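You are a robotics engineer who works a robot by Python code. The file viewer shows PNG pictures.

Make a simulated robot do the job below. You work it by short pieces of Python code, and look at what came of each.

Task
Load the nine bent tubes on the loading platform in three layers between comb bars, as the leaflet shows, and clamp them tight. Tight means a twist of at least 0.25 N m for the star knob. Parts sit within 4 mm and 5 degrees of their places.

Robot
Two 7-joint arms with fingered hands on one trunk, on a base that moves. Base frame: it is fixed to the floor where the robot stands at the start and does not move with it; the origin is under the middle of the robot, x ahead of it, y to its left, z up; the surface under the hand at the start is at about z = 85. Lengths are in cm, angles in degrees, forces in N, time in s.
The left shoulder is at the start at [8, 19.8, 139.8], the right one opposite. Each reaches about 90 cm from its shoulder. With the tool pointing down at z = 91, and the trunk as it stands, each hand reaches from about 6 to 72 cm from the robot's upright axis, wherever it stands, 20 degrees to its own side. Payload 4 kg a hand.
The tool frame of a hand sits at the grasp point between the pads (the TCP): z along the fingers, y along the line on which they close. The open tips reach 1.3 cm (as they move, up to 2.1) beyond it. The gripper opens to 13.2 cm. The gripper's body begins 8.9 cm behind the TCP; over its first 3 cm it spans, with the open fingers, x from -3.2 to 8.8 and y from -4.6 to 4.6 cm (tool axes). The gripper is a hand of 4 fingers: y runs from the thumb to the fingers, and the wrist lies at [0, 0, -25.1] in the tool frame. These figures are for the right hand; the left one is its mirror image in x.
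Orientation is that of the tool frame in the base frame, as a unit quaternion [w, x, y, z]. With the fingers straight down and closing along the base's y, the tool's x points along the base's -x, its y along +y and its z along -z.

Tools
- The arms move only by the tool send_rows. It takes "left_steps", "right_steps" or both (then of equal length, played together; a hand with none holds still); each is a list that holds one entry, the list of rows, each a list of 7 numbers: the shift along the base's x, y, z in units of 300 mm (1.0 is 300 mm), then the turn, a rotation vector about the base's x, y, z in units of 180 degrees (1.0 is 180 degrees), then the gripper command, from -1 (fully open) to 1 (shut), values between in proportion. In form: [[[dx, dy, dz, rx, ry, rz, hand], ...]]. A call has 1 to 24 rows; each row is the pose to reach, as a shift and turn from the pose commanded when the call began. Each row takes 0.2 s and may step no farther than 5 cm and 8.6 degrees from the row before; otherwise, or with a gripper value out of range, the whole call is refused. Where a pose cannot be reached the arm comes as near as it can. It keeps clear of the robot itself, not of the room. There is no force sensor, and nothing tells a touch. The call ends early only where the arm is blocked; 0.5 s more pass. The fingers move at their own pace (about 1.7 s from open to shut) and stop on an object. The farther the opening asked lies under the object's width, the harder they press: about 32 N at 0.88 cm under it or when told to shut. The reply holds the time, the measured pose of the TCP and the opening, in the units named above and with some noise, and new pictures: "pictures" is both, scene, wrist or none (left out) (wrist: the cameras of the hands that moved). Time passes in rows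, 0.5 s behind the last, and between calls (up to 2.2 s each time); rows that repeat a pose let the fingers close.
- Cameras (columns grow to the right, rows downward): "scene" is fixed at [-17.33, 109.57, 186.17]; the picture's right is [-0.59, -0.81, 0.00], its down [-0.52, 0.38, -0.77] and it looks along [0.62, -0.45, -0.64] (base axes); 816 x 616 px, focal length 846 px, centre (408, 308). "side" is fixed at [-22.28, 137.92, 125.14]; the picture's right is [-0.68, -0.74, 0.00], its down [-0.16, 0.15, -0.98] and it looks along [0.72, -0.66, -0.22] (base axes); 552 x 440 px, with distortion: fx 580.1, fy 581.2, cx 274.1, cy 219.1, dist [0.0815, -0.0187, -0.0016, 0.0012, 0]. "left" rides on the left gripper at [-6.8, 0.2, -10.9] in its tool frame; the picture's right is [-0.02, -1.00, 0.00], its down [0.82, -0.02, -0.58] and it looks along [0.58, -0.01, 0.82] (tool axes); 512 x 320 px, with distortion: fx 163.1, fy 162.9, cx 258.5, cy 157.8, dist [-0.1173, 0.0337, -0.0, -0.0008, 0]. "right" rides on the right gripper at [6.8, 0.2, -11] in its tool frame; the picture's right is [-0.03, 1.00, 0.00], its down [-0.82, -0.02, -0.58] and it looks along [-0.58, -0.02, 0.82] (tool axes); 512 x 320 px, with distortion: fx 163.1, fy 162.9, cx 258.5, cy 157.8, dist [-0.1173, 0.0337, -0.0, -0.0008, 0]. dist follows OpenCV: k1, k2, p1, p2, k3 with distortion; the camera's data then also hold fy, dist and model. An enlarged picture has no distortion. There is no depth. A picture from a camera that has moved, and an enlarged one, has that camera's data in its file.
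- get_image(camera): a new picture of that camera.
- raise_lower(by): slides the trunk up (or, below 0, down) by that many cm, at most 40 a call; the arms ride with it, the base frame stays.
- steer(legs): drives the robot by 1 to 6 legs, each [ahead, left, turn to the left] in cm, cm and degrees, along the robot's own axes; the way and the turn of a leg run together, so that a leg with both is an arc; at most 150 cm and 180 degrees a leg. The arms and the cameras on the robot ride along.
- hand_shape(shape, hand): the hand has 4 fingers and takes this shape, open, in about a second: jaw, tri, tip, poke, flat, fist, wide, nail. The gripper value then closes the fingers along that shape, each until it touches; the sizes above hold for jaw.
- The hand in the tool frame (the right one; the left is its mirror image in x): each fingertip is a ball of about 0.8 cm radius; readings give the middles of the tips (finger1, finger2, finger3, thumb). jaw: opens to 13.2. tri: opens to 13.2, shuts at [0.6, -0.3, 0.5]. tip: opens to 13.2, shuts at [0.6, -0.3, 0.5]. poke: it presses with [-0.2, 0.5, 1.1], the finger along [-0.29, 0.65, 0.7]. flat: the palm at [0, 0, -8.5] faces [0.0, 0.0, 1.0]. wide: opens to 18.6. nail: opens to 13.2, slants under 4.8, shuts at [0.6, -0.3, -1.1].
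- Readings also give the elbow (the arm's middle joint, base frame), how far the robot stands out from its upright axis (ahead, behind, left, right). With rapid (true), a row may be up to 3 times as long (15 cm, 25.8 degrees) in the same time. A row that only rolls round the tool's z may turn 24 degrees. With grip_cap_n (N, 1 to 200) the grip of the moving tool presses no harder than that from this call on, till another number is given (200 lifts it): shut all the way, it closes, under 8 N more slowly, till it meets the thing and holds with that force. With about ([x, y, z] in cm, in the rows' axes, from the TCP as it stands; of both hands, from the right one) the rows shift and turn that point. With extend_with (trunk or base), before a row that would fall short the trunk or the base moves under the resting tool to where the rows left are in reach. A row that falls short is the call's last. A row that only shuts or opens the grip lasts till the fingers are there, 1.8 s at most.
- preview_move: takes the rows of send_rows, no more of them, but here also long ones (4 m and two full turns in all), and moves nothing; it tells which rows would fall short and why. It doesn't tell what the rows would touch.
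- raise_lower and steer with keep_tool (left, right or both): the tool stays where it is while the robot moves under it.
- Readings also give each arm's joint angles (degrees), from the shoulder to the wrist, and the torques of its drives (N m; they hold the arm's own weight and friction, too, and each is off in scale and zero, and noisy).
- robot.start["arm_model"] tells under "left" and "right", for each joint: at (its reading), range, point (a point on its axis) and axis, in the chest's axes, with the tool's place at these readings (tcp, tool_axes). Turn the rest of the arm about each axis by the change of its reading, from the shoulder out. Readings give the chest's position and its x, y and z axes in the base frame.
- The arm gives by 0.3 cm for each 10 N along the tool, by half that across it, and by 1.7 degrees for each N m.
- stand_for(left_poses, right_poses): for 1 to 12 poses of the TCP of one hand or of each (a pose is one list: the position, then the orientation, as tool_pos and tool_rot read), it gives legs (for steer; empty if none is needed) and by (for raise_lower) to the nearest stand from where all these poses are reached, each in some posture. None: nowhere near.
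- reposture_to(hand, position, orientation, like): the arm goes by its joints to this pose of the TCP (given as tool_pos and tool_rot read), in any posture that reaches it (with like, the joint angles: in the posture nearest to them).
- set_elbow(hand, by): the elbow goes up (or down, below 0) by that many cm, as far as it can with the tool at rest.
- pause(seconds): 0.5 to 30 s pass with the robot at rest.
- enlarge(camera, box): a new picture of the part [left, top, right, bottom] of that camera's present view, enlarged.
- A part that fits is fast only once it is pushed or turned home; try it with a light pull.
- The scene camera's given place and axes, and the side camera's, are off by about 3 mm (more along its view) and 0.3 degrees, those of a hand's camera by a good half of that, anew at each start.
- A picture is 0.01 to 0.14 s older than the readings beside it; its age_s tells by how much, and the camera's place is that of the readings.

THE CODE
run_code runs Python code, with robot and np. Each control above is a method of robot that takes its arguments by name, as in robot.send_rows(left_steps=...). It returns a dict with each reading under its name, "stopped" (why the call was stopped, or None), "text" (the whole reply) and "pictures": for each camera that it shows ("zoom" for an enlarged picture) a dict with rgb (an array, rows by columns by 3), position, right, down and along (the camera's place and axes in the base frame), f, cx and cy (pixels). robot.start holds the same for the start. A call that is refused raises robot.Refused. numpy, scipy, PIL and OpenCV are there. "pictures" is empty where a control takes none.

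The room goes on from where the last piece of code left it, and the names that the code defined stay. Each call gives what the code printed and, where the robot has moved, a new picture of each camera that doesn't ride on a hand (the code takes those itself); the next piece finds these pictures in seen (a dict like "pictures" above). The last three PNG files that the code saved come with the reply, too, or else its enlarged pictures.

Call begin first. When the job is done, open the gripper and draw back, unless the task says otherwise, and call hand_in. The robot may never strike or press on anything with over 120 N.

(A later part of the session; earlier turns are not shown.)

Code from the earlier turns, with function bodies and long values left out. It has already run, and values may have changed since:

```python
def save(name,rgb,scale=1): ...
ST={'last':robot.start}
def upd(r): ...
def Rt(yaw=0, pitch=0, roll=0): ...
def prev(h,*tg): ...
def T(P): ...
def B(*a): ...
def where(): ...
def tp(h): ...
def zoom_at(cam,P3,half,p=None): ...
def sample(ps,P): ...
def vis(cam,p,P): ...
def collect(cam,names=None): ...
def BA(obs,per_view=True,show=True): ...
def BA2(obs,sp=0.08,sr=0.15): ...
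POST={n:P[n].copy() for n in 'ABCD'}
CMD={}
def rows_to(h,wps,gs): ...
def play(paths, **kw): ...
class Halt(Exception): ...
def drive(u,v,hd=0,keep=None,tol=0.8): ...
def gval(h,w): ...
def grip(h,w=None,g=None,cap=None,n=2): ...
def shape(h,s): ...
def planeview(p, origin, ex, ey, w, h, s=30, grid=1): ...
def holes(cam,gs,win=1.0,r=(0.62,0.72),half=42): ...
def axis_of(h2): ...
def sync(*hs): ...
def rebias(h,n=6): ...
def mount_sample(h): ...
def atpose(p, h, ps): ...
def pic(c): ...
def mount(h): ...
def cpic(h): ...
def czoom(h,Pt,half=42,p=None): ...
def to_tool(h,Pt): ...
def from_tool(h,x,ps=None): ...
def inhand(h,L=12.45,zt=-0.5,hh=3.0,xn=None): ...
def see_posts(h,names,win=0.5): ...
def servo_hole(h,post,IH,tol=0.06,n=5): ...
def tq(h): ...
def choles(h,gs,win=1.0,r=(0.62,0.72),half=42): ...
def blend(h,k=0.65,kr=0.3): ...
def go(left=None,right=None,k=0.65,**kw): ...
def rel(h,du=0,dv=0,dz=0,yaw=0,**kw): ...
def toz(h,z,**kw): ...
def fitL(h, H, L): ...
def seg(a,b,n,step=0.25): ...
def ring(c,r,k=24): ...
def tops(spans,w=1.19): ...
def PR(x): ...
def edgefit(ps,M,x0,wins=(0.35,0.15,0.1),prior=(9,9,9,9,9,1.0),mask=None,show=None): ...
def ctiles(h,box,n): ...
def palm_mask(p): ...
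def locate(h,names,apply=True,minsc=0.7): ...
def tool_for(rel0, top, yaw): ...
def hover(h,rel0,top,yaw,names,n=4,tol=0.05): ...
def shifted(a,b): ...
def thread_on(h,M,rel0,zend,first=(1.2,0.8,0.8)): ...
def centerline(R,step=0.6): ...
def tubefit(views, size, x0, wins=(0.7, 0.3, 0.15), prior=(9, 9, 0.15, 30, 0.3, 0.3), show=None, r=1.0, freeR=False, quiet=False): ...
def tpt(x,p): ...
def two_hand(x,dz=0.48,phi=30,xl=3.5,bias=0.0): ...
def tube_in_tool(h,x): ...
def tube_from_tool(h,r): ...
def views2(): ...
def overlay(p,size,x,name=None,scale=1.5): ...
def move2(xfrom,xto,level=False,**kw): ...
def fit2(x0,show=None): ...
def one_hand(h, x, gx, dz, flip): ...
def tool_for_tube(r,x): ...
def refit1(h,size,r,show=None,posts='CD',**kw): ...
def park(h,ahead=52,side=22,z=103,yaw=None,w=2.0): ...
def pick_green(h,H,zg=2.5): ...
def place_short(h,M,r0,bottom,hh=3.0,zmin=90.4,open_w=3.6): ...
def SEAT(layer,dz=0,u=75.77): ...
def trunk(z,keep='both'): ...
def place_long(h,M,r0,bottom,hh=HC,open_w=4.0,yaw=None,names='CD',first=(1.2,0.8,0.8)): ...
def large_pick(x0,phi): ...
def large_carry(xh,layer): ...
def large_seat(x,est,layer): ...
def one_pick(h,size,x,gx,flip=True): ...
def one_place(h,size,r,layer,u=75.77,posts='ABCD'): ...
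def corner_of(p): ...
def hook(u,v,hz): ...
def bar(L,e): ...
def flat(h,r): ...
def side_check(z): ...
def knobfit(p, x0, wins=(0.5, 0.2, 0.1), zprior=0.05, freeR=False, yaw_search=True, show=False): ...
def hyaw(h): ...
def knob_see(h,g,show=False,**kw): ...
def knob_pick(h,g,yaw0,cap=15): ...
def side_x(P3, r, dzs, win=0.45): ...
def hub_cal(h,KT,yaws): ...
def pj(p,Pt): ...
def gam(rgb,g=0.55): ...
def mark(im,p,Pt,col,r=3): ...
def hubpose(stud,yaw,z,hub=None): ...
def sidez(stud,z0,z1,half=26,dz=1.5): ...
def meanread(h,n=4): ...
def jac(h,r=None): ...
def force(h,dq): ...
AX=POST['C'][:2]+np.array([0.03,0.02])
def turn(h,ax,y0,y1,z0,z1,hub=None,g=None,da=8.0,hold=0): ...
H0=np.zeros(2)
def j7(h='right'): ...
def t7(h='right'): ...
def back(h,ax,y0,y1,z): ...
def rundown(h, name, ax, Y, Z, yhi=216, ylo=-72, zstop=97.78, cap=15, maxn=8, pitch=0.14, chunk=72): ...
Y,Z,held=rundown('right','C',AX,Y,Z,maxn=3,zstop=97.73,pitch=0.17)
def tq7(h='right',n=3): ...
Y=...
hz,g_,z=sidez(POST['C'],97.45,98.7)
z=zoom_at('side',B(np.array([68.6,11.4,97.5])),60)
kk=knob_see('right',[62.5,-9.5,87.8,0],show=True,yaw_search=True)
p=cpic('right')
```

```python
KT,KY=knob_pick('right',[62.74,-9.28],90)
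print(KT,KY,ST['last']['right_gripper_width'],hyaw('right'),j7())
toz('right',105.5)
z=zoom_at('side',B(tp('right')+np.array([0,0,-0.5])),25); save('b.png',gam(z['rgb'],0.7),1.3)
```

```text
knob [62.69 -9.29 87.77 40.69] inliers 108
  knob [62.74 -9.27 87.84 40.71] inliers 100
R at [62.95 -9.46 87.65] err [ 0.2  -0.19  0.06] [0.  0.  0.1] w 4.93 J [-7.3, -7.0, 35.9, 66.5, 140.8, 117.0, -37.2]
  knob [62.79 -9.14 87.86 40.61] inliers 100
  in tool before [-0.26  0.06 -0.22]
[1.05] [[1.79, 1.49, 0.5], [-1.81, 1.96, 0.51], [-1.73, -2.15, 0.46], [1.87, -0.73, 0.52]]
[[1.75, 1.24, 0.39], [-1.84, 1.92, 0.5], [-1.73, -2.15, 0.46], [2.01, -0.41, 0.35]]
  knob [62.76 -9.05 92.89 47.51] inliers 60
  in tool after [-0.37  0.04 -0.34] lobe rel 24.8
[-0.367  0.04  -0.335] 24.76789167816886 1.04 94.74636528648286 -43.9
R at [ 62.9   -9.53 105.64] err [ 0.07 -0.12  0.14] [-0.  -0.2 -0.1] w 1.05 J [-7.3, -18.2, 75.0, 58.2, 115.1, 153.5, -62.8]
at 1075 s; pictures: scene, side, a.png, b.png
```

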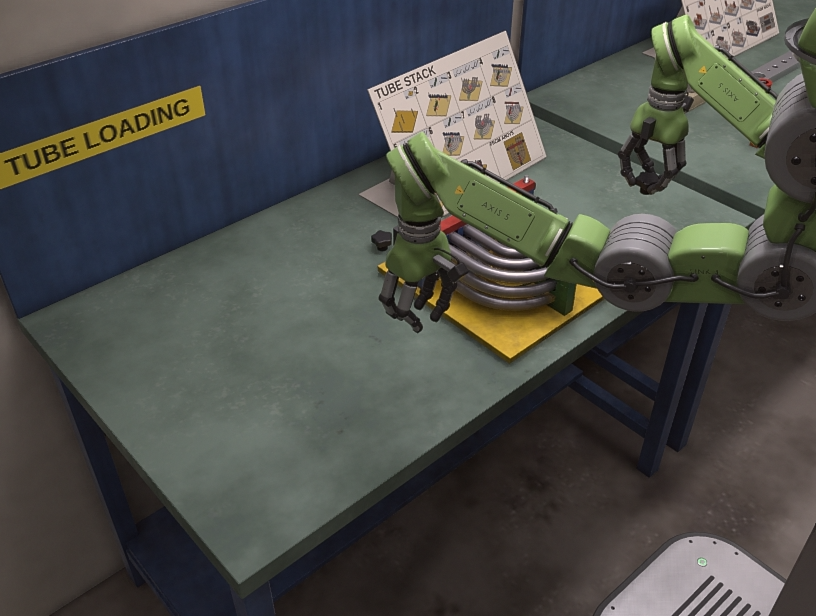

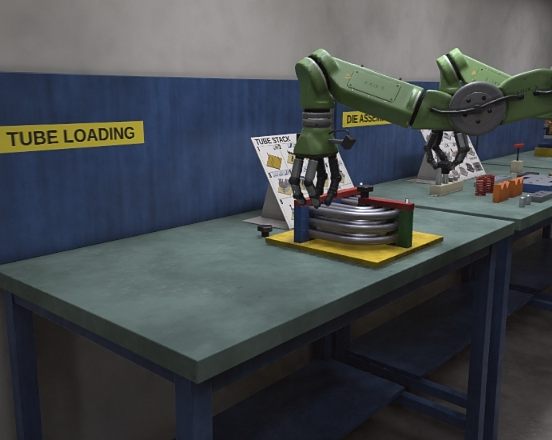

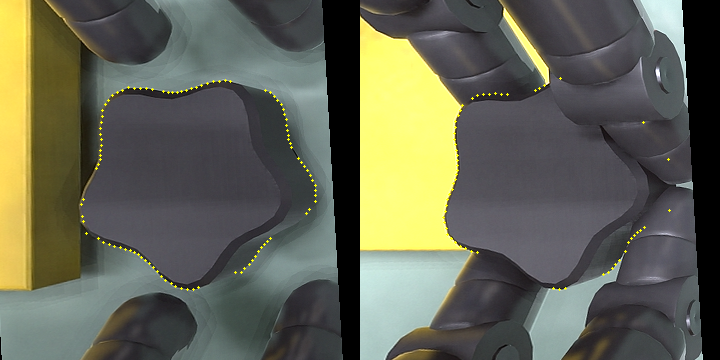

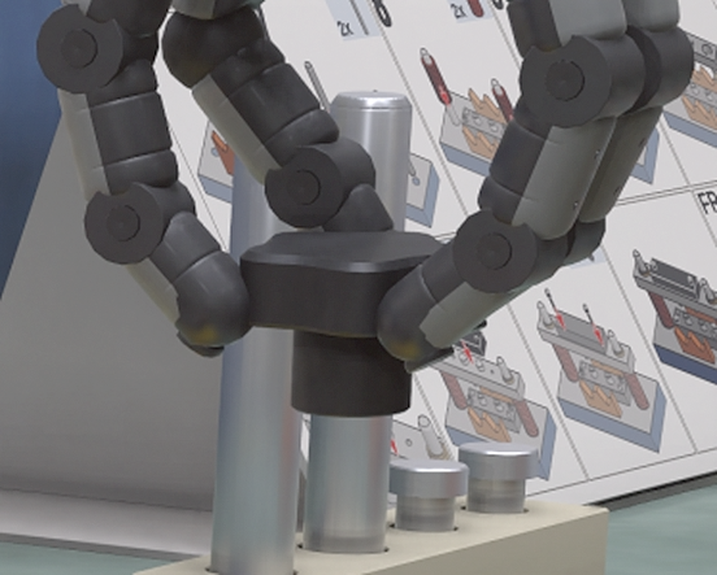

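```python
def goyaw(h,ax,y0,y1,z,hub):
    y=y0
    while abs(y1-y)>1e-6:
        yn=y+np.clip(y1-y,-144,144); turn(h,ax,y,yn,z,z,hub); y=yn
    return y
def align(h,name,hub,ycur,yaws=(36,126,216),z=102.9):
    st=POST[name]; ax=st[:2].copy()
    so,ex,_=side_x(st,0.5,[-0.35,-0.55,-0.75,-0.95]); s0=np.median(so); print('stud off',so,ex)
    A=[];b=[];E=[]
    for y in yaws:
        ycur=goyaw(h,ax,ycur,y,z,hub)
        P,Q=meanread(h,2)
        Ph=np.r_[ax,P[2]-2.8]
        o,ex,img=side_x(Ph,1.08,[0.2,0.4,0.6,0.8]); 
        Rm=np.array([T(B(np.zeros(3))+Rt(y).apply(e))-T(B(np.zeros(3))) for e in np.eye(3)]).T
        err=P-T(hubpose(ax,y,z,hub)[0]); E.append(err)
        print(y,'hub off',o,'read err',err)
        A.append([ex[:2]@Rm[:2,0],ex[:2]@Rm[:2,1],1]); b.append(np.median(o)-s0-ex[:2]@err[:2])
    s=np.linalg.lstsq(np.array(A),np.array(b),rcond=None)[0]
    print('dhub, bias',s,'mean err',np.mean(E,0))
    return hub+s[:2],s[2],ex,np.array(E),ycur,Q
HUB=np.array(KT[:2])+[-0.06,0.015]
Y=hyaw('right')
go(right=hubpose(POST['D'],Y,105.0)); go(right=hubpose(POST['D'],Y,102.9))
go(right=hubpose(POST['D'],Y,102.9),quiet=True)
HUB,bias,ex,E,Y,Q0=align('right','D',HUB,Y)
print(HUB,j7())
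hz,g_,z=sidez(POST['D'],99.2,100.8); print(hz,g_); save('b.png',gam(z['rgb'],0.7),1.3)
```

```text
R at [ 62.49  11.08 105.12] err [0.   0.1  0.12] [-0.1 -0.1  0.1] w 1.01 J [-33.3, 1.8, 60.4, 50.5, 119.8, 147.9, -32.1]
R at [ 62.41  11.02 102.82] err [-0.08  0.04 -0.08] [-0.1 -0.1  0.1] w 1.01 J [-33.3, 2.0, 55.8, 53.1, 123.0, 143.9, -29.0]
stud off [[-0.03  0.45]
 [-0.03  0.44]
 [-0.03  0.46]
 [-0.02  0.45]] [-0.875 -0.484  0.   ]
36 hub off [[0.19 1.08]
 [0.19 1.09]
 [0.18 1.09]
 [0.17 1.09]] read err [ 0.144 -0.196 -0.09 ]
126 hub off [[-0.03  1.09]
 [-0.04  1.09]
 [-0.04  1.09]
 [-0.04  1.09]] read err [ 0.027 -0.032 -0.08 ]
216 hub off [[0.01 1.08]
 [0.01 1.09]
 [0.02 1.09]
 [0.03 1.09]] read err [-0.121 -0.045  0.   ]
dhub, bias [0.12  0.006 0.337] mean err [ 0.017 -0.091 -0.057]
[-0.308  0.062] -139.2
100.23000000000053 1.3567724199626414
at 1089 s; pictures: scene, side, b.png
```

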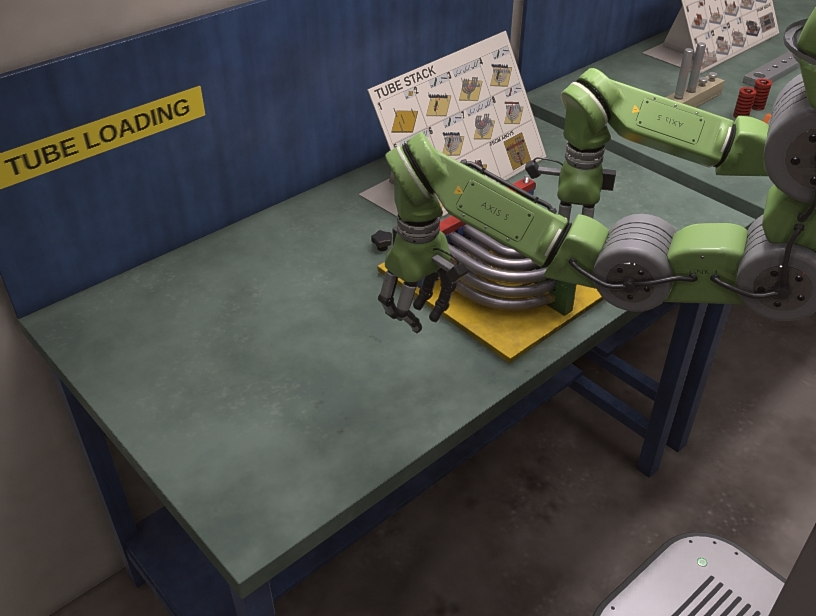

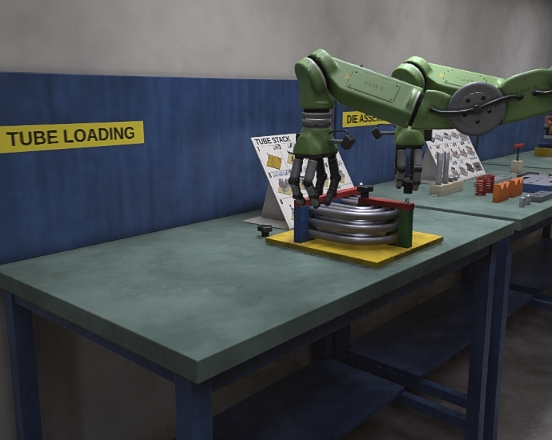

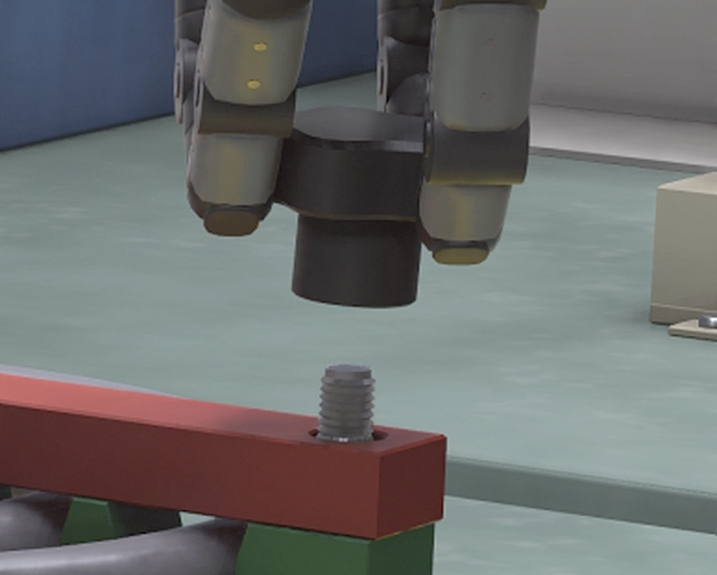

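```python
def align(h,name,hub,ycur,yaws=(36,126,216),z=102.9):
    st=POST[name]; ax=st[:2].copy()
    so,ex,_=side_x(st,0.5,[-0.35,-0.55,-0.75,-0.95]); s0=np.median(so[:,0]); print('stud off',so.T,ex)
    A=[];b=[];E=[]
    for y in yaws:
        ycur=goyaw(h,ax,ycur,y,z,hub)
        P,Q=meanread(h,2)
        o,ex,img=side_x(np.r_[ax,P[2]-2.8],1.08,[0.2,0.4,0.6,0.8])
        Rm=np.array([T(Rt(y).apply(e)) for e in np.eye(3)]).T
        err=P-T(hubpose(ax,y,z,hub)[0]); E.append(err)
        print(y,'hub off',o[:,0],o[:,1],'read err',err)
        A.append([ex[:2]@Rm[:2,0],ex[:2]@Rm[:2,1],1]); b.append(np.median(o[:,0])-s0-0.5*ex[:2]@err[:2])
    s=np.linalg.lstsq(np.array(A),np.array(b),rcond=None)[0]
    print('dhub, bias',s,'mean err',np.mean(E,0))
    return hub+s[:2],s[2],ex,np.array(E),ycur,Q
def trim(h,name,ax,Y,hub,z=102.25):
    st=POST[name]; s0=np.median(side_x(st,0.5,[-0.35,-0.55,-0.75,-0.95])[0][:,0])
    for i in range(3):
        go(**{h:hubpose(ax,Y,z,hub)},k=0,quiet=True)
        P,Q=meanread(h,2)
        o,ex,_=side_x(np.r_[st[:2],P[2]-2.8],1.08,[0.2,0.4,0.6]); e=np.median(o[:,0])-s0
        print(' trim',ax,'e %.2f'%e,P)
        if abs(e)<0.04: break
        ax=ax-ex[:2]*e
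    return ax,Q
def seat(h,name,ax,Y,hub,Q0,z0=101.9,zmin=100.7):
    zt=z0
    while zt>zmin:
        go(**{h:hubpose(ax,Y,zt,hub)},k=0,quiet=True)
        P,Q=meanread(h,2); hz,g_,z=sidez(POST[name],97.9,99.6)
        f,res=force(h,Q-Q0)
        print(' seat %.2f'%zt,P,'hub z %.2f (%.2f)'%(hz,g_),'F',f)
        if f[2]<-3: break
        fh=f[:2]; 
        if np.hypot(*fh)>2: ax=ax-np.clip(fh*0.015,-0.08,0.08)
        zt-=0.2 if hz>98.55 else 0.15
    return ax,zt,hz,z
print(T(np.zeros(3)))
HUB=np.array([-0.30,-0.045])
AX,Q0=trim('right','D',POST['D'][:2]+np.array([0.12,0.09]),Y,HUB)
AX,Z,hz,z=seat('right','D',AX,Y,HUB,Q0)
print(AX,Z,hz); save('b.png',gam(z['rgb'],0.7),1.3)
```

```text
[0. 0. 0.]
 trim [62.521 11.497] e -0.09 [ 62.918  11.69  102.28 ]
 trim [62.442 11.453] e -0.09 [ 62.918  11.695 102.28 ]
 trim [62.363 11.409] e 0.03 [ 62.664  11.52  102.26 ]
 seat 101.90 [ 62.874  11.358 101.84 ] hub z 99.20 (1.07) F [ 0.014  0.014 -0.131]
 seat 101.70 [ 62.844  11.502 101.77 ] hub z 99.02 (1.10) F [ 0.022  0.022 -0.071]
 seat 101.50 [ 62.533  11.463 101.52 ] hub z 98.84 (0.70) F [-0.004 -0.201 -0.032]
 seat 101.30 [ 62.669  11.62  101.34 ] hub z 98.63 (0.70) F [ 0.172 -1.818 -0.277]
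 seat 101.10 [ 62.725  11.574 101.11 ] hub z 98.44 (1.00) F [-1.056 -2.816 -1.137]
 seat 100.95 [ 62.737  11.593 101.08 ] hub z 98.42 (1.11) F [-0.331 -1.66  -3.391]
[62.379 11.452] 100.94999999999999 98.42000000000027
at 1104 s; pictures: scene, side, b.png
```

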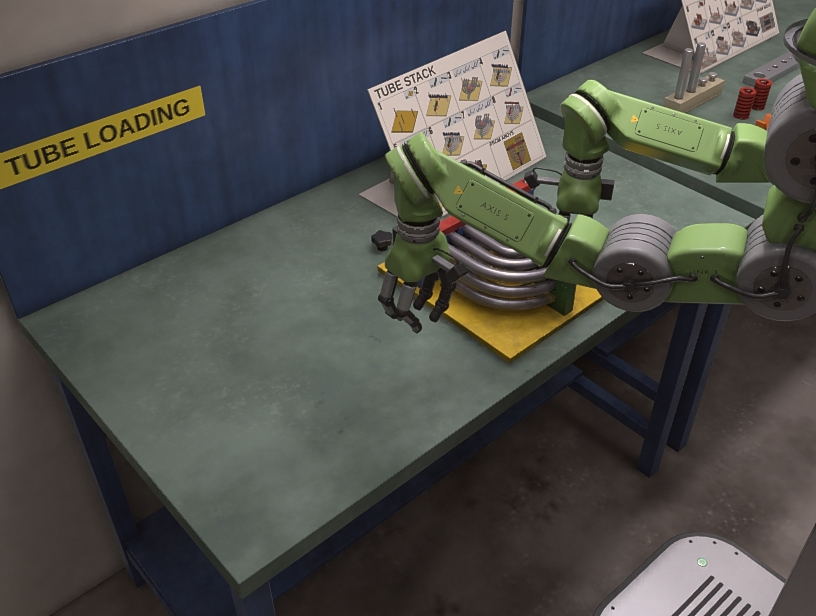

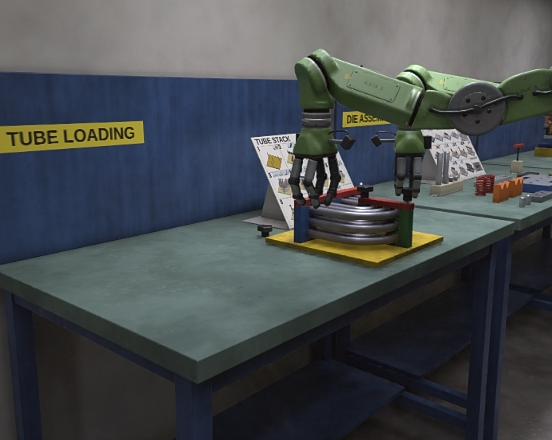

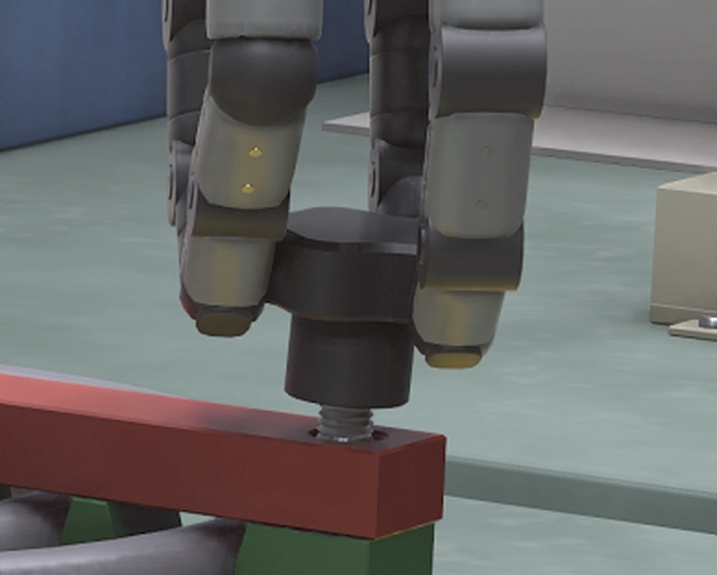

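```python
def first(h,name,ax,Y,Z,hub,Q0,n=4):
    hz0=sidez(POST[name],97.6,99.0)[0]
    for i in range(n):
        turn(h,ax,Y,Y-72,Z,Z-0.035,hub); Y-=72; Z-=0.035
        Q=np.array(ST['last'][h+'_joint torques']); hz,g_,z=sidez(POST[name],97.6,99.0)
        print(Y,tp(h),'t7',Q[6],'hub z %.2f (%.2f)'%(hz,g_),ST['last'][h+'_gripper_width'],'F',force(h,Q-Q0)[0],j7(h))
        if abs(Q[6]-Q0[6])>0.3: break
    turn(h,ax,Y,Y,Z,Z+0.65,hub); Q2=np.array(ST['last'][h+'_joint torques']); hz2,g_,z=sidez(POST[name],97.6,99.3)
    print('pull',tp(h),'hub z %.2f'%hz2,force(h,Q2-Q)[0])
    turn(h,ax,Y,Y,Z+0.65,Z+0.2,hub); Z+=0.2
    return Y,Z,(hz0-hz>0.05 and hz2-hz<0.06),z
Y,Z,ok,z=first('right','D',AX,Y,Z,HUB,Q0)
print(ok); save('b.png',gam(z['rgb'],0.7),1.3)
```

```text
144.0 [ 62.791  11.125 100.95 ] t7 0.15 hub z 98.28 (1.07) 1.05 F [-2.945 -0.493 -2.839] -70.7
72.0 [ 62.334  10.98  100.88 ] t7 0.13 hub z 98.27 (1.20) 1.04 F [-1.797  0.101 -1.184] -3.7
0.0 [ 62.076  11.519 100.88 ] t7 0.15 hub z 98.23 (0.98) 0.98 F [ 3.744  0.678 -2.155] 63.0
-72.0 [ 62.288  11.819 100.89 ] t7 0.13 hub z 98.20 (0.73) 0.97 F [ 3.96  -0.974 -4.805] 129.1
pull [ 62.339  11.733 100.91 ] hub z 98.22 [-3.639 -5.969 14.084]
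True
at 1113 s; pictures: scene, side, b.png
```

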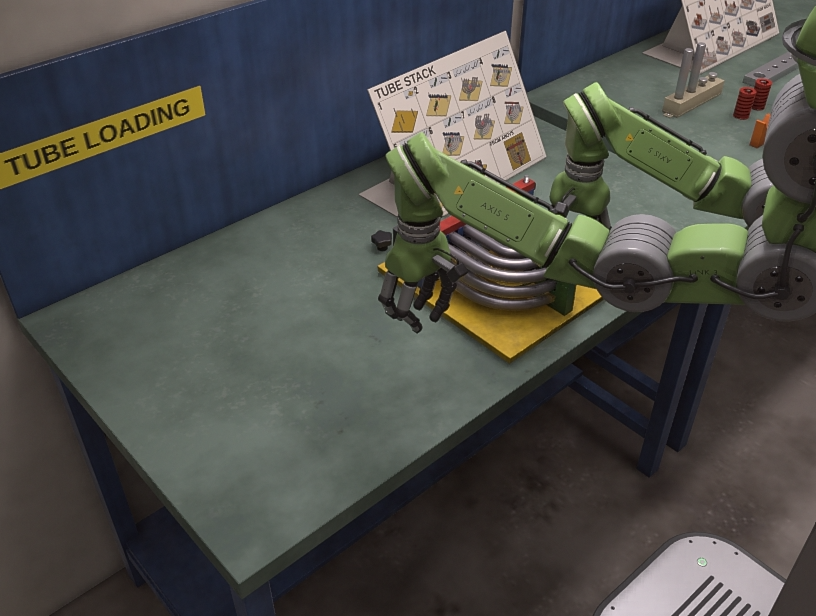

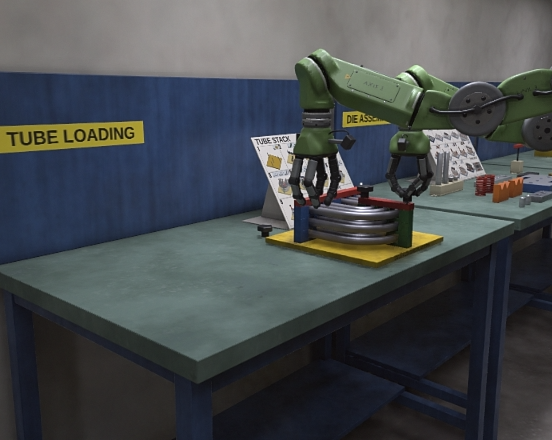

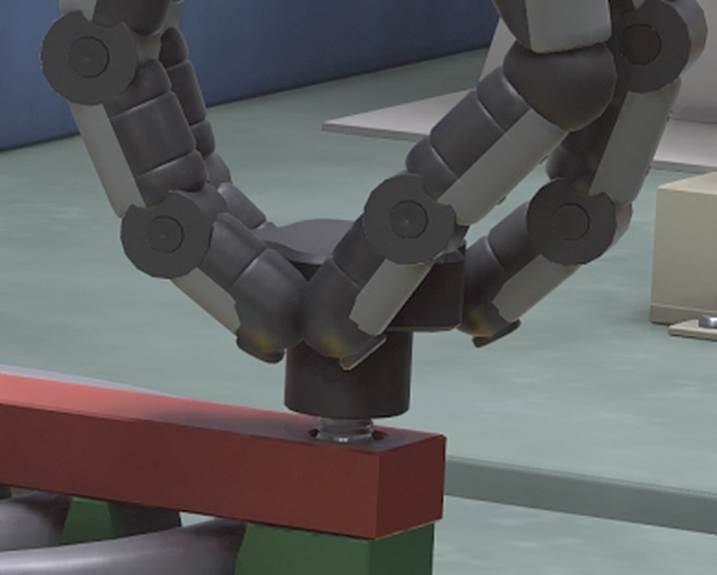

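```python
def rundown(h,name,ax,Y,Z,yhi=216,ylo=-72,zstop=97.66,cap=15,maxn=8,pitch=0.17,t0=0.15,thr=0.14):
    st=POST[name]
    for n in range(maxn):
        hz=sidez(st,97.45,98.7)[0]
        Y=back(h,ax,Y,yhi,Z)
        Zn=hz+2.88; turn(h,ax,Y,Y,Z,Zn,H0); Z=Zn
        grip(h,g=1,cap=cap); w0=ST['last'][h+'_gripper_width']; log=[round(t7(h),2)]
        hit=False
        while Y>ylo+1e-6:
            c=min(72 if hz>97.82 else 36,Y-ylo)
            turn(h,ax,Y,Y-c,Z,Z-pitch*c/360,H0,da=18); Y-=c; Z-=pitch*c/360
            hz=sidez(st,97.45,98.7)[0]; log.append((round(t7(h),2),float(round(hz,2))))
            if hz<zstop or (abs(t7(h)-t0)>thr and abs(tq7(h)-t0)>thr): hit=True; break
        print('stroke',n,'w',w0,log,'TCP',tp(h),'J7',j7(h))
        if hit: return Y,Z,True
        grip(h,w=6.0)
    return Y,Z,False
grip('right',w=6.0); go(right=hubpose(AX,Y,Z,H0),k=0,quiet=True)
Y,Z,held=rundown('right','D',AX,Y,Z,maxn=6)
hz,g_,z=sidez(POST['D'],97.45,98.7); save('b.png',gam(z['rgb'],0.7),1.3); print(hz,g_,Y,Z,held)
```

```text
stroke 0 w 1.32 [0.18, (0.19, 98.16), (0.18, 98.14), (0.21, 98.1), (0.22, 98.08)] TCP [ 62.342  11.562 100.89 ] J7 128.6
stroke 1 w 1.99 [0.17, (0.14, 98.05), (0.2, 98.01), (0.17, 97.98), (0.22, 97.95)] TCP [ 62.524  11.373 100.82 ] J7 128.2
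stroke 2 w 1.95 [0.18, (0.16, 97.93), (0.22, 97.91), (0.2, 97.85), (0.2, 97.83)] TCP [ 62.466  11.499 100.71 ] J7 128.9
stroke 3 w 2.24 [0.15, (0.12, 97.8), (0.22, 97.77), (0.16, 97.76), (0.19, 97.74), (0.2, 97.72), (0.21, 97.7), (0.23, 97.68)] TCP [ 62.564  11.47  100.69 ] J7 130.3
stroke 4 w 1.84 [0.16, (0.2, 97.69), (0.31, 97.67), (0.45, 97.66)] TCP [ 62.428  11.413 100.48 ] J7 -37.2
97.67000000000012 0.7389066293424866 108 100.51900000000013 True
at 1180 s; pictures: scene, side, b.png
```

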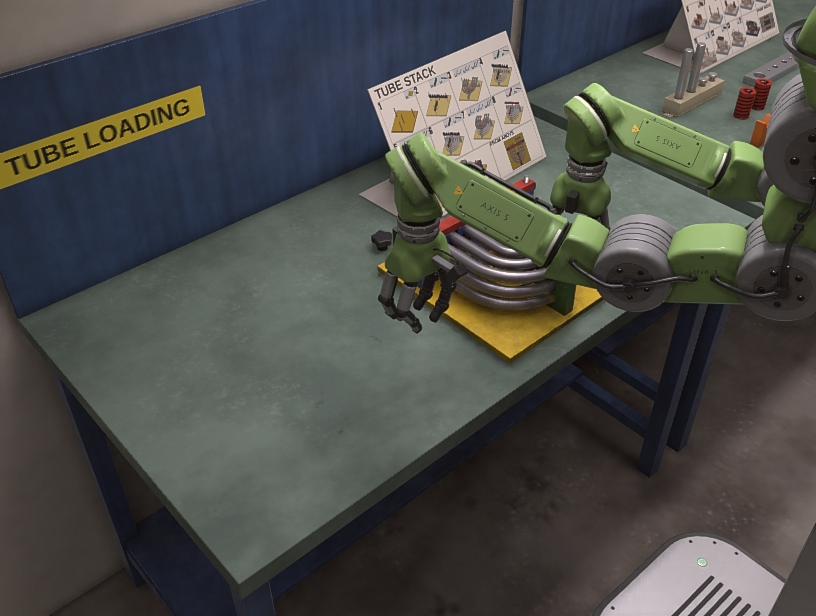

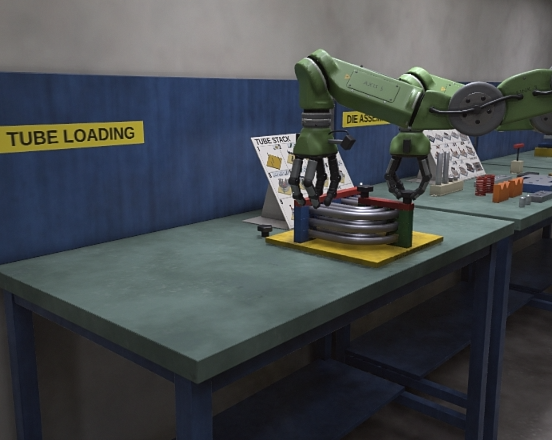

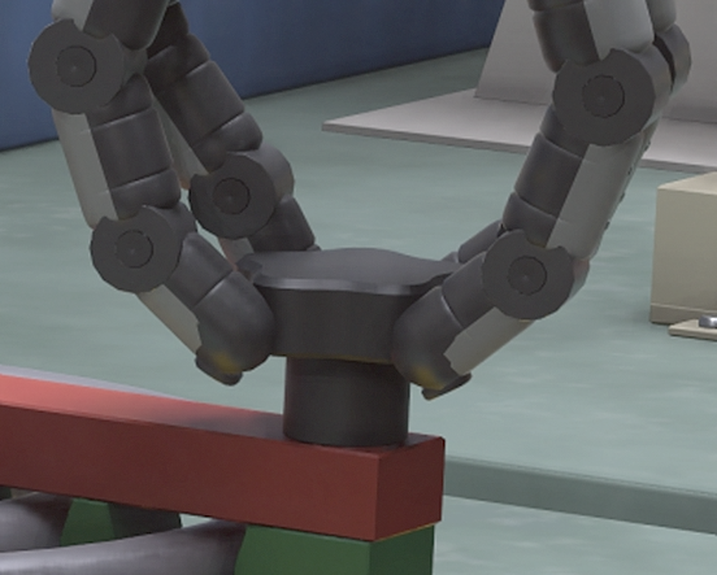

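```python
def tighten(h,ax,Y,Z,t0=0.15,target=0.55,ylo=-90,step=12,cap=25,sgn=1):
    grip(h,g=1,cap=cap); log=[]
    t=sgn*(tq7(h,2)-t0); log.append((Y,round(float(t),2)))
    while t<target and Y-step>=ylo:
        turn(h,ax,Y,Y-step,Z,Z,H0,da=6); Y-=step
        t=sgn*(tq7(h,2)-t0); log.append((Y,round(float(t),2),ST['last'][h+'_gripper_width']))
    print(log); return Y,t
Y,t=tighten('right',AX,Y,Z)
grip('right',w=6.0); print('open',tq7())
hz,g_,z=sidez(POST['D'],97.45,98.7); save('b.png',gam(z['rgb'],0.7),1.3); print(hz)
kk=knob_see('right',[POST['D'][0],POST['D'][1],100.75,0],show=True,yaw_search=True); save('a.png',kk[1])
AXD=AX.copy()
```

```text
[(108, 0.24), (96, 0.29, 1.7), (84, 0.34, 1.7), (72, 0.42, 1.7), (60, 0.47, 1.72), (48, 0.51, 1.73), (36, 0.71, 1.7)]
open 0.1366666666666667
97.6500000000001
  knob [ 62.45  11.5  100.74  18.56] inliers 90
at 1192 s; pictures: scene, side, b.png, a.png
```

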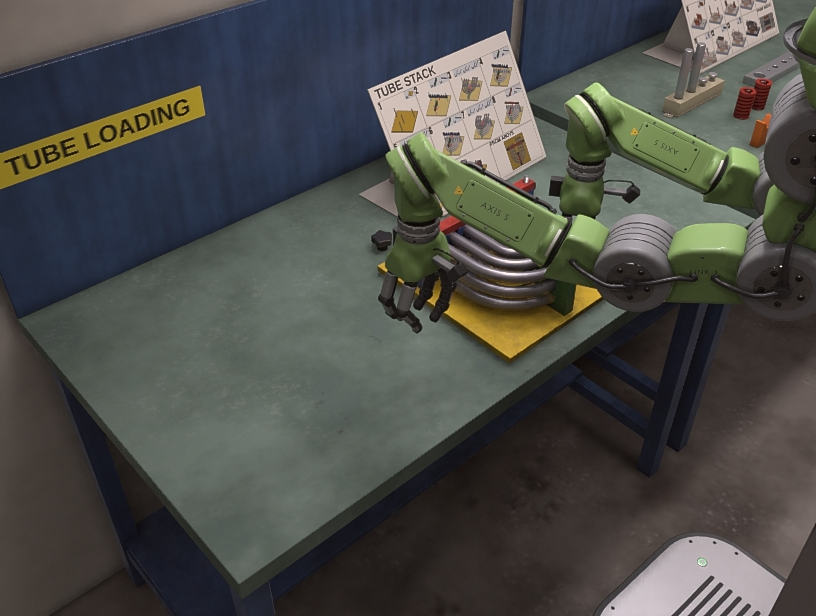

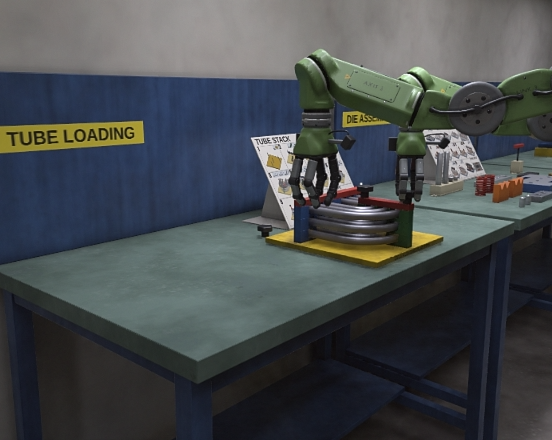

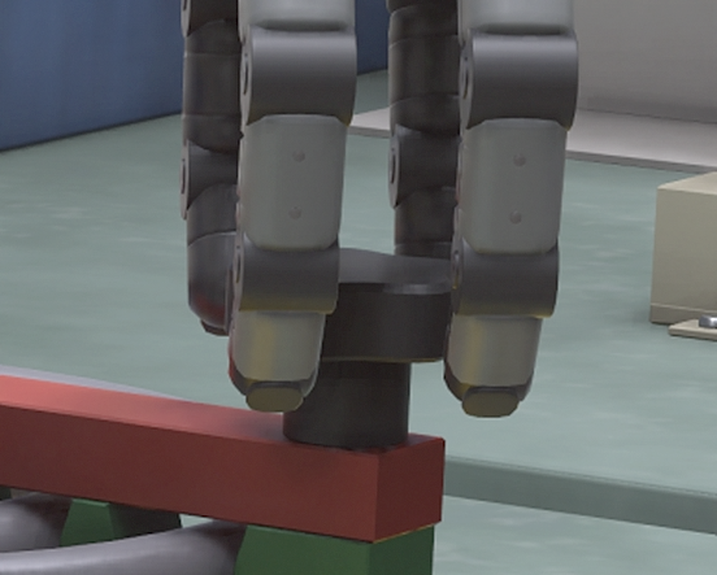

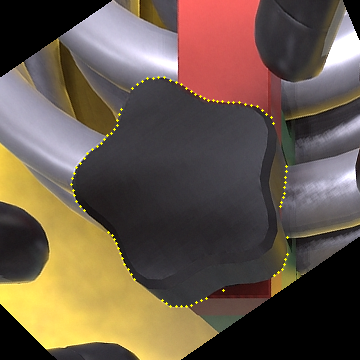

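```python
def at_knob(h,name,Y,ztop=100.75,ax=None):
    st=POST[name]; ax=st[:2].copy() if ax is None else ax
    go(**{h:hubpose(ax,Y,104.5,H0)},quiet=True)
    go(**{h:hubpose(ax,Y,102.6,H0)},quiet=True)
    kk=knob_see(h,[st[0],st[1],ztop,0],show=True,yaw_search=True)
    return kk
toz('right',105)
drive(21,6)
Y=hyaw('right')
kk=at_knob('right','C',Y)
save('a.png',kk[1])
z=zoom_at('side',B(np.array([68.6,11.4,97.5])),60); save('b.png',gam(z['rgb'],0.7),1.5)
print(tp('right'),Y,j7())
```

```text
R at [ 62.64  11.18 104.95] err [ 0.26 -0.27 -0.05] [ 0.2  0.1 -0.3] w 6.03 J [-33.4, 4.7, 52.8, 57.5, 115.7, 153.2, 22.7]
robot at [21.046  6.394 -0.45 ] chest z 143.33
R at [ 74.31  11.46 104.99] err [-0.54  0.03  0.49] [ 0.1  0.  -0. ] w 6.03 J [-29.3, 18.8, 41.5, 51.6, 121.8, 145.8, 24.7]
  knob [ 74.94  11.39 100.75  58.3 ] inliers 104
[ 74.734  11.36  102.64 ] 35.724581906528975 28.7
at 1196 s; pictures: scene, side, a.png, b.png
```

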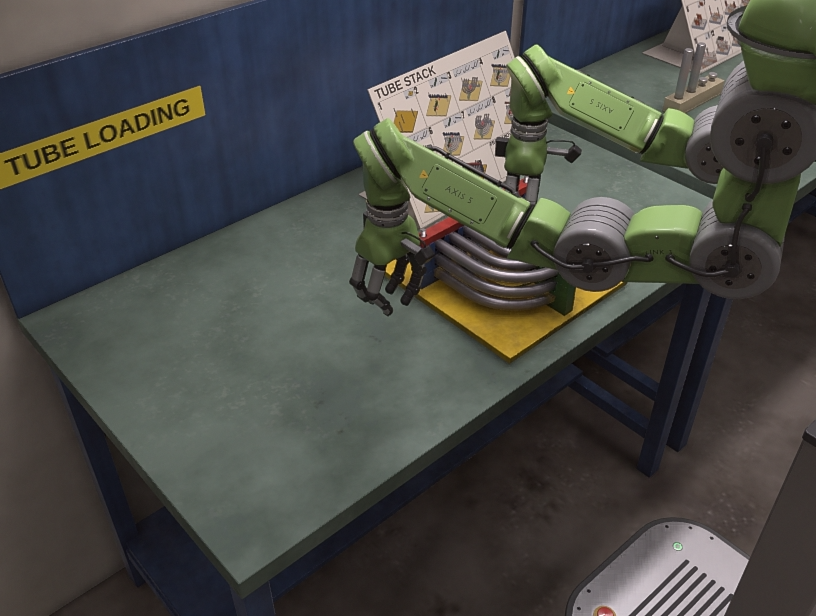

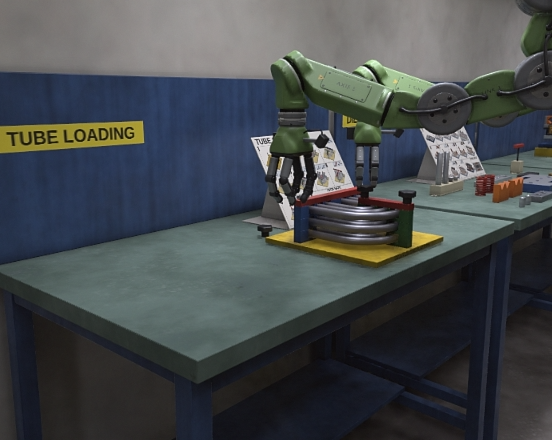

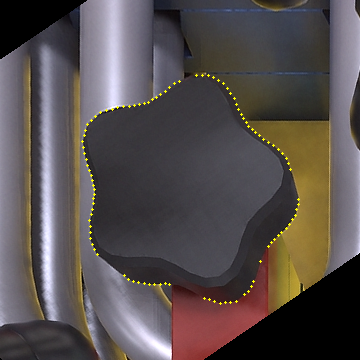

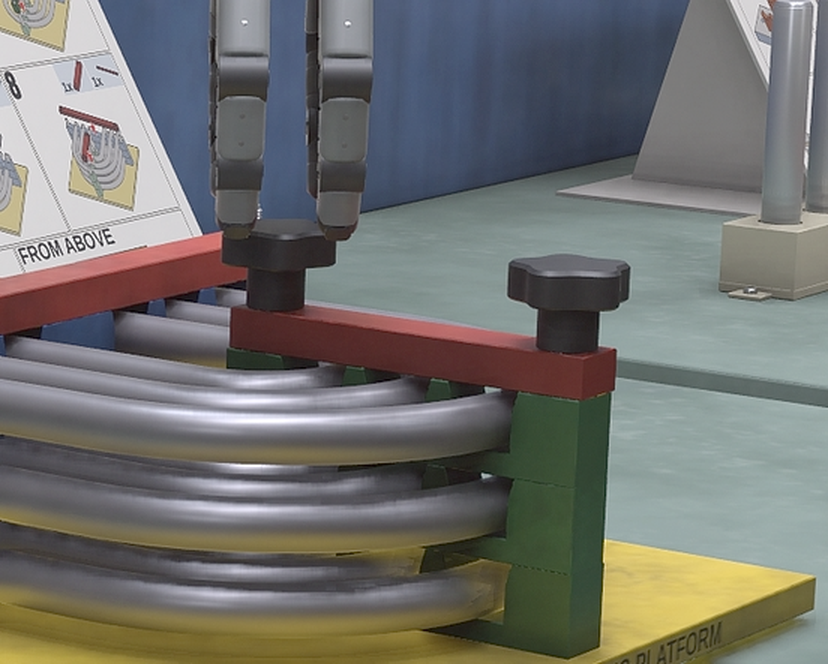

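```python
def regrip_tighten(h,name,kk,Y,ystart=150,target=0.55,ylo=-80,zg=100.55):
    ax=kk[0][:2].copy(); y1=kk[0][3]-54; y1+=72*np.round((ystart-y1)/72)
    Zc=T(CMD[h][0])[2]
    turn(h,ax,Y,Y,Zc,Zc,H0)
    Y=back(h,ax,Y,y1,Zc) if y1>Y else goyaw(h,ax,Y,y1,Zc,H0)
    go(**{h:hubpose(ax,Y,zg,H0)},k=0.5,step=1.0,quiet=True)
    t0=tq7(h,3); print('zero',t0,tp(h))
    Y,t=tighten(h,ax,Y,zg,t0=t0,target=target,ylo=ylo)
    grip(h,w=6.0); print('open',tq7(h,2),'hub z',sidez(POST[name],97.45,98.2)[0])
    k2=knob_see(h,[ax[0],ax[1],100.72,0],show=True,yaw_search=True)
    print('lobe before/after',kk[0][3],k2[0][3],'hand turned',y1-Y)
    return Y,t,k2
Y,t,k2=regrip_tighten('right','C',kk,Y)
z=zoom_at('side',B(np.array([68.6,11.4,97.5])),60); save('b.png',gam(z['rgb'],0.7),1.5)
```

```text
zero 0.15000000000000002 [ 74.902  11.232 100.64 ]
[(np.float64(148.29604417811044), -0.02), (np.float64(136.29604417811044), 0.2, 1.67), (np.float64(124.29604417811044), 0.25, 1.68), (np.float64(112.29604417811044), 0.28, 1.68), (np.float64(100.29604417811044), 0.33, 1.68), (np.float64(88.29604417811044), 0.74, 1.67)]
open 0.15500000000000003 hub z 97.70000000000013
  knob [ 74.9   11.37 100.86   8.35] inliers 87
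lobe before/after 58.29604417811044 8.348252183987285 hand turned 60.0
at 1213 s; pictures: scene, side, b.png
```

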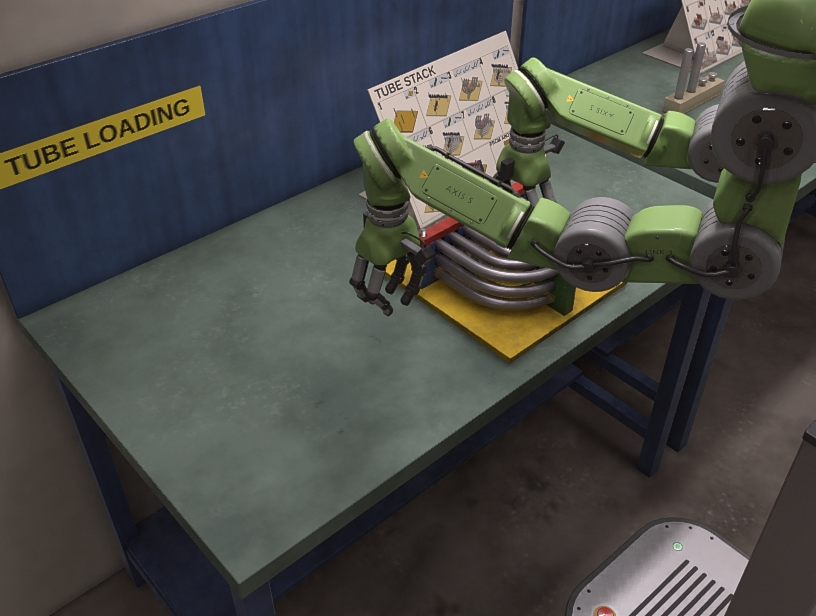

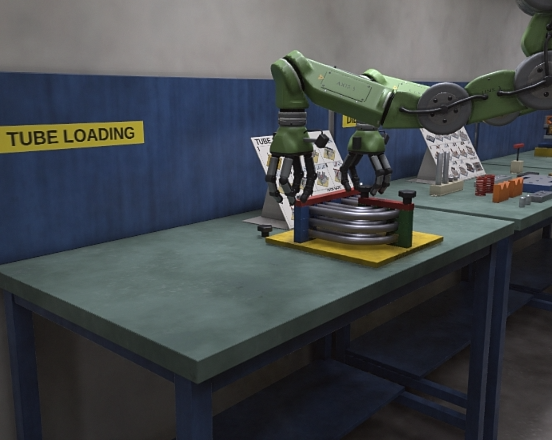

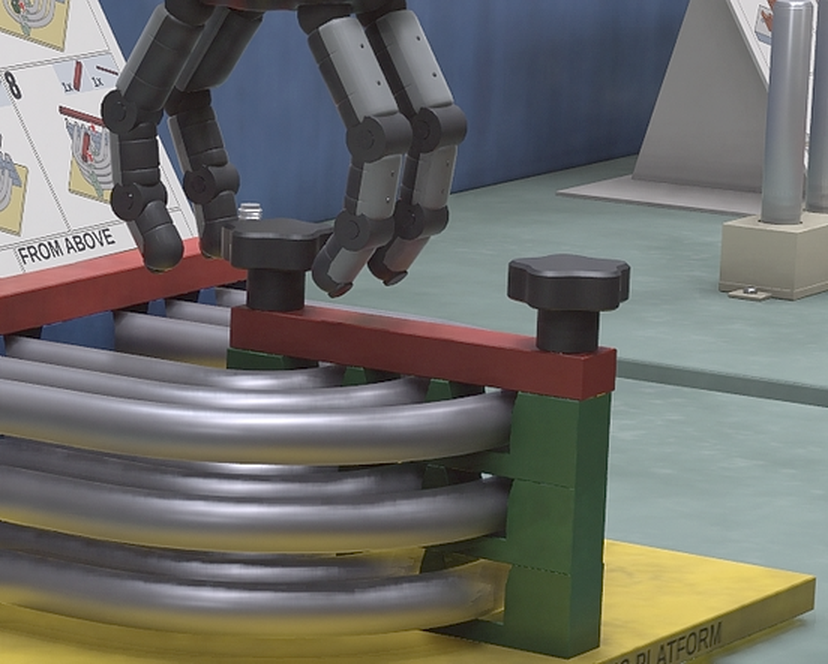

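```python
toz('right',106)
go(right=(B(np.array([76,-8,106.])),Rt(10)))
drive(32,9)
upd(robot.raise_lower(by=-2.5)); sync()
print(where(),tp('right'),tp('left'))
print(prev('right',(B(np.array([93.6,-14.2,100.])),Rt(0)),(B(np.array([93.6,-14.2,87.5])),Rt(0)))['text'])
go(right=(B(np.array([92.6,-14.2,103.])),Rt(0)))
go(right=(B(np.array([93.0,-14.2,95.])),Rt(0)))
kk=knob_see('right',[93.6,-14.2,87.8,0],show=True,yaw_search=True)
save('a.png',kk[1]); p=cpic('right'); save('b.png',p['rgb'],2)
```

```text
R at [ 74.83  11.48 105.9 ] err [-0.11  0.09 -0.1 ] [ 0.3 -0.2  0.1] w 6.05 J [-29.1, 18.3, 48.0, 44.0, 124.8, 141.9, -25.1]
R at [ 76.2   -8.05 105.85] err [ 0.2  -0.05 -0.15] [-0.1 -0.1 -0.1] w 6.05 J [-7.3, 5.0, 56.8, 52.8, 116.8, 151.6, 23.7]
robot at [32.271  8.771 -0.65 ] chest z 143.3
[32.24   8.764 -0.65 ] [ 87.249  -5.589 103.48 ] [ 82.285  47.917 100.56 ]
every row is in reach
right fingertips at the last pose, as now bent (base frame): [[92.3, -1.0, 87.2], [95.9, -0.6, 87.2], [96.7, -8.3, 87.1], [93.1, -8.6, 87.1]]
every row is in reach
right fingertips at the last pose, as now bent (base frame): [[92.3, -1.0, 87.2], [95.9, -0.6, 87.2], [96.7, -8.3, 87.1], [93.1, -8.6, 87.1]]
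R at [ 92.65 -13.86 103.15] err [0.05 0.34 0.15] [0.1 0.2 0.2] w 6.05 J [2.6, 20.9, 42.7, 47.5, 122.8, 144.4, 29.3]
R at [ 92.85 -14.23  95.28] err [-0.15 -0.03  0.28] [-0.  -0.1 -0.2] w 6.05 J [2.9, 23.4, 27.6, 50.9, 135.0, 126.9, 41.7]
  knob [ 94.21 -14.14  87.8   27.48] inliers 58
at 1224 s; pictures: scene, side, a.png, b.png
```

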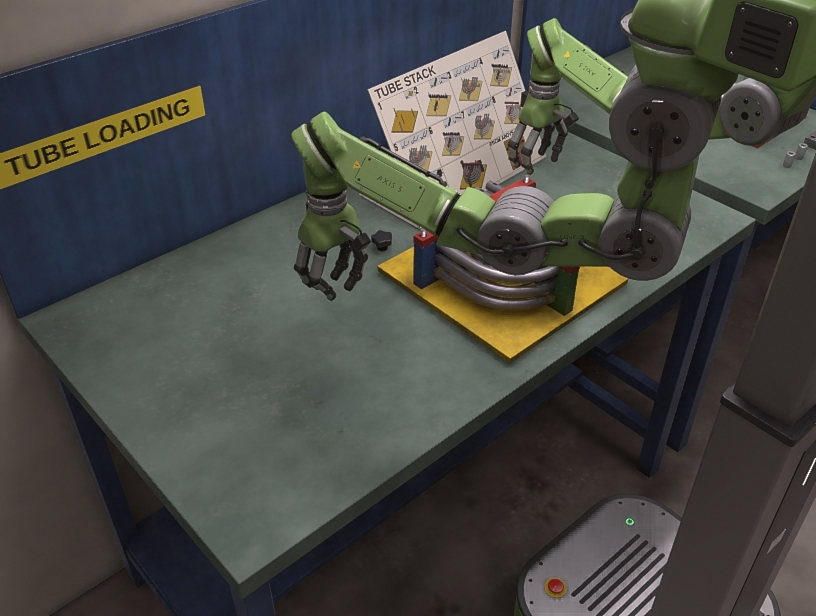

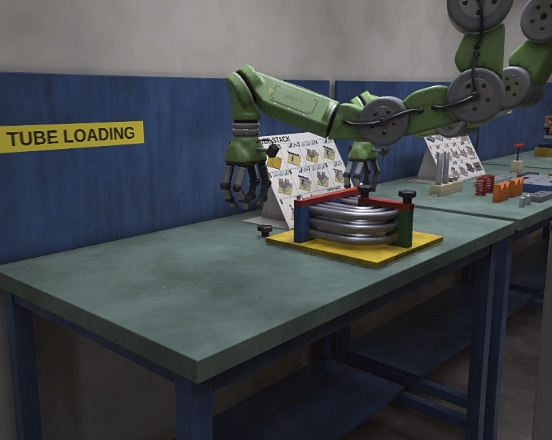

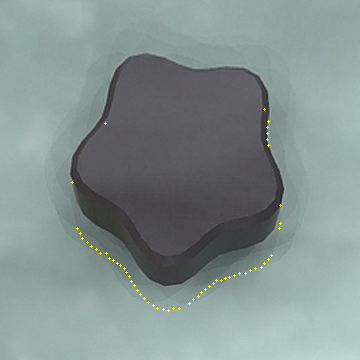

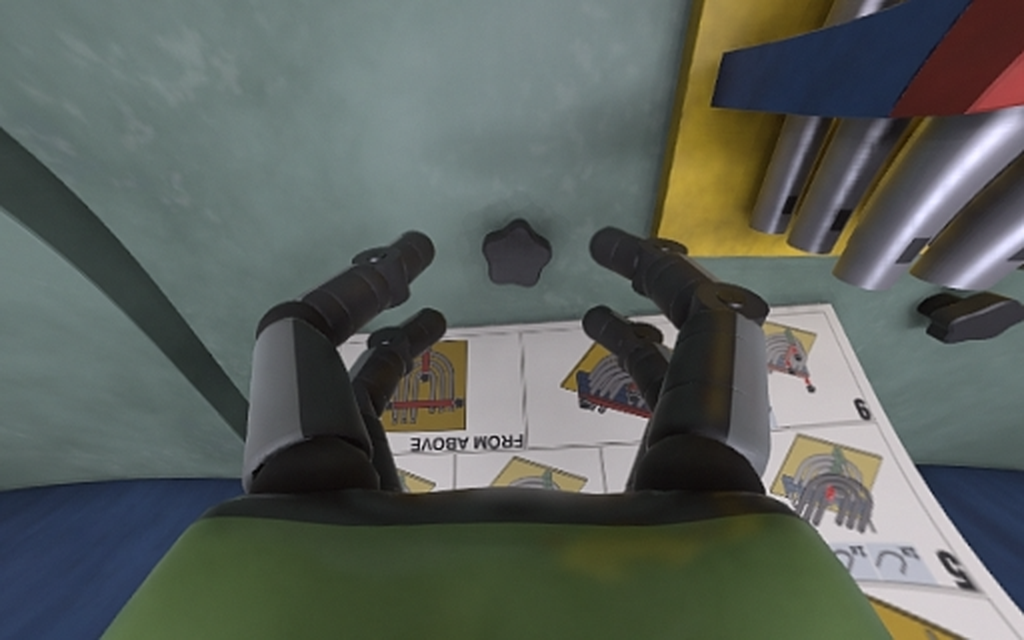

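```python
kk=knob_see('right',[94.7,-14.1,87.8,30],show=True,yaw_search=True)
save('c.png',kk[1])
print(kk[0])
if np.hypot(*(kk[0][:2]-[94.7,-14.1]))<0.4:
    KT,KY=knob_pick('right',list(kk[0][:2]),0)
    print(KT,KY,ST['last']['right_gripper_width'],hyaw('right'),j7())
```

```text
knob [ 94.71 -14.16  87.88  27.54] inliers 120
[ 94.711 -14.157  87.878  27.541]
  knob [ 94.71 -14.26  87.84  27.52] inliers 120
  knob [ 94.54 -14.25  87.92  27.35] inliers 105
R at [ 94.61 -14.17  87.66] err [ 0.07  0.08 -0.01] [-0.   0.1  0. ] w 5.06 J [2.7, 34.6, 12.1, 40.5, 146.8, 105.4, 43.8]
  knob [ 94.56 -14.2   87.8   27.36] inliers 104
  in tool before [ 0.02 -0.   -0.13]
[1.79] [[1.79, 1.0, 0.21], [-1.79, 0.55, 0.15], [-1.85, -0.87, 0.1], [1.91, -1.07, 0.2]]
[[1.79, 1.0, 0.21], [-1.9, 0.66, -0.03], [-1.85, -0.87, 0.1], [1.96, -1.24, 0.27]]
  knob [ 94.81 -14.55  92.71  34.38] inliers 34
  in tool after [-0.13 -0.26 -0.03] lobe rel 24.9
[-0.132 -0.26  -0.027] 24.850111470129782 1.71 9.53002651946017 37.4
at 1232 s; pictures: scene, side, c.png, a.png
```

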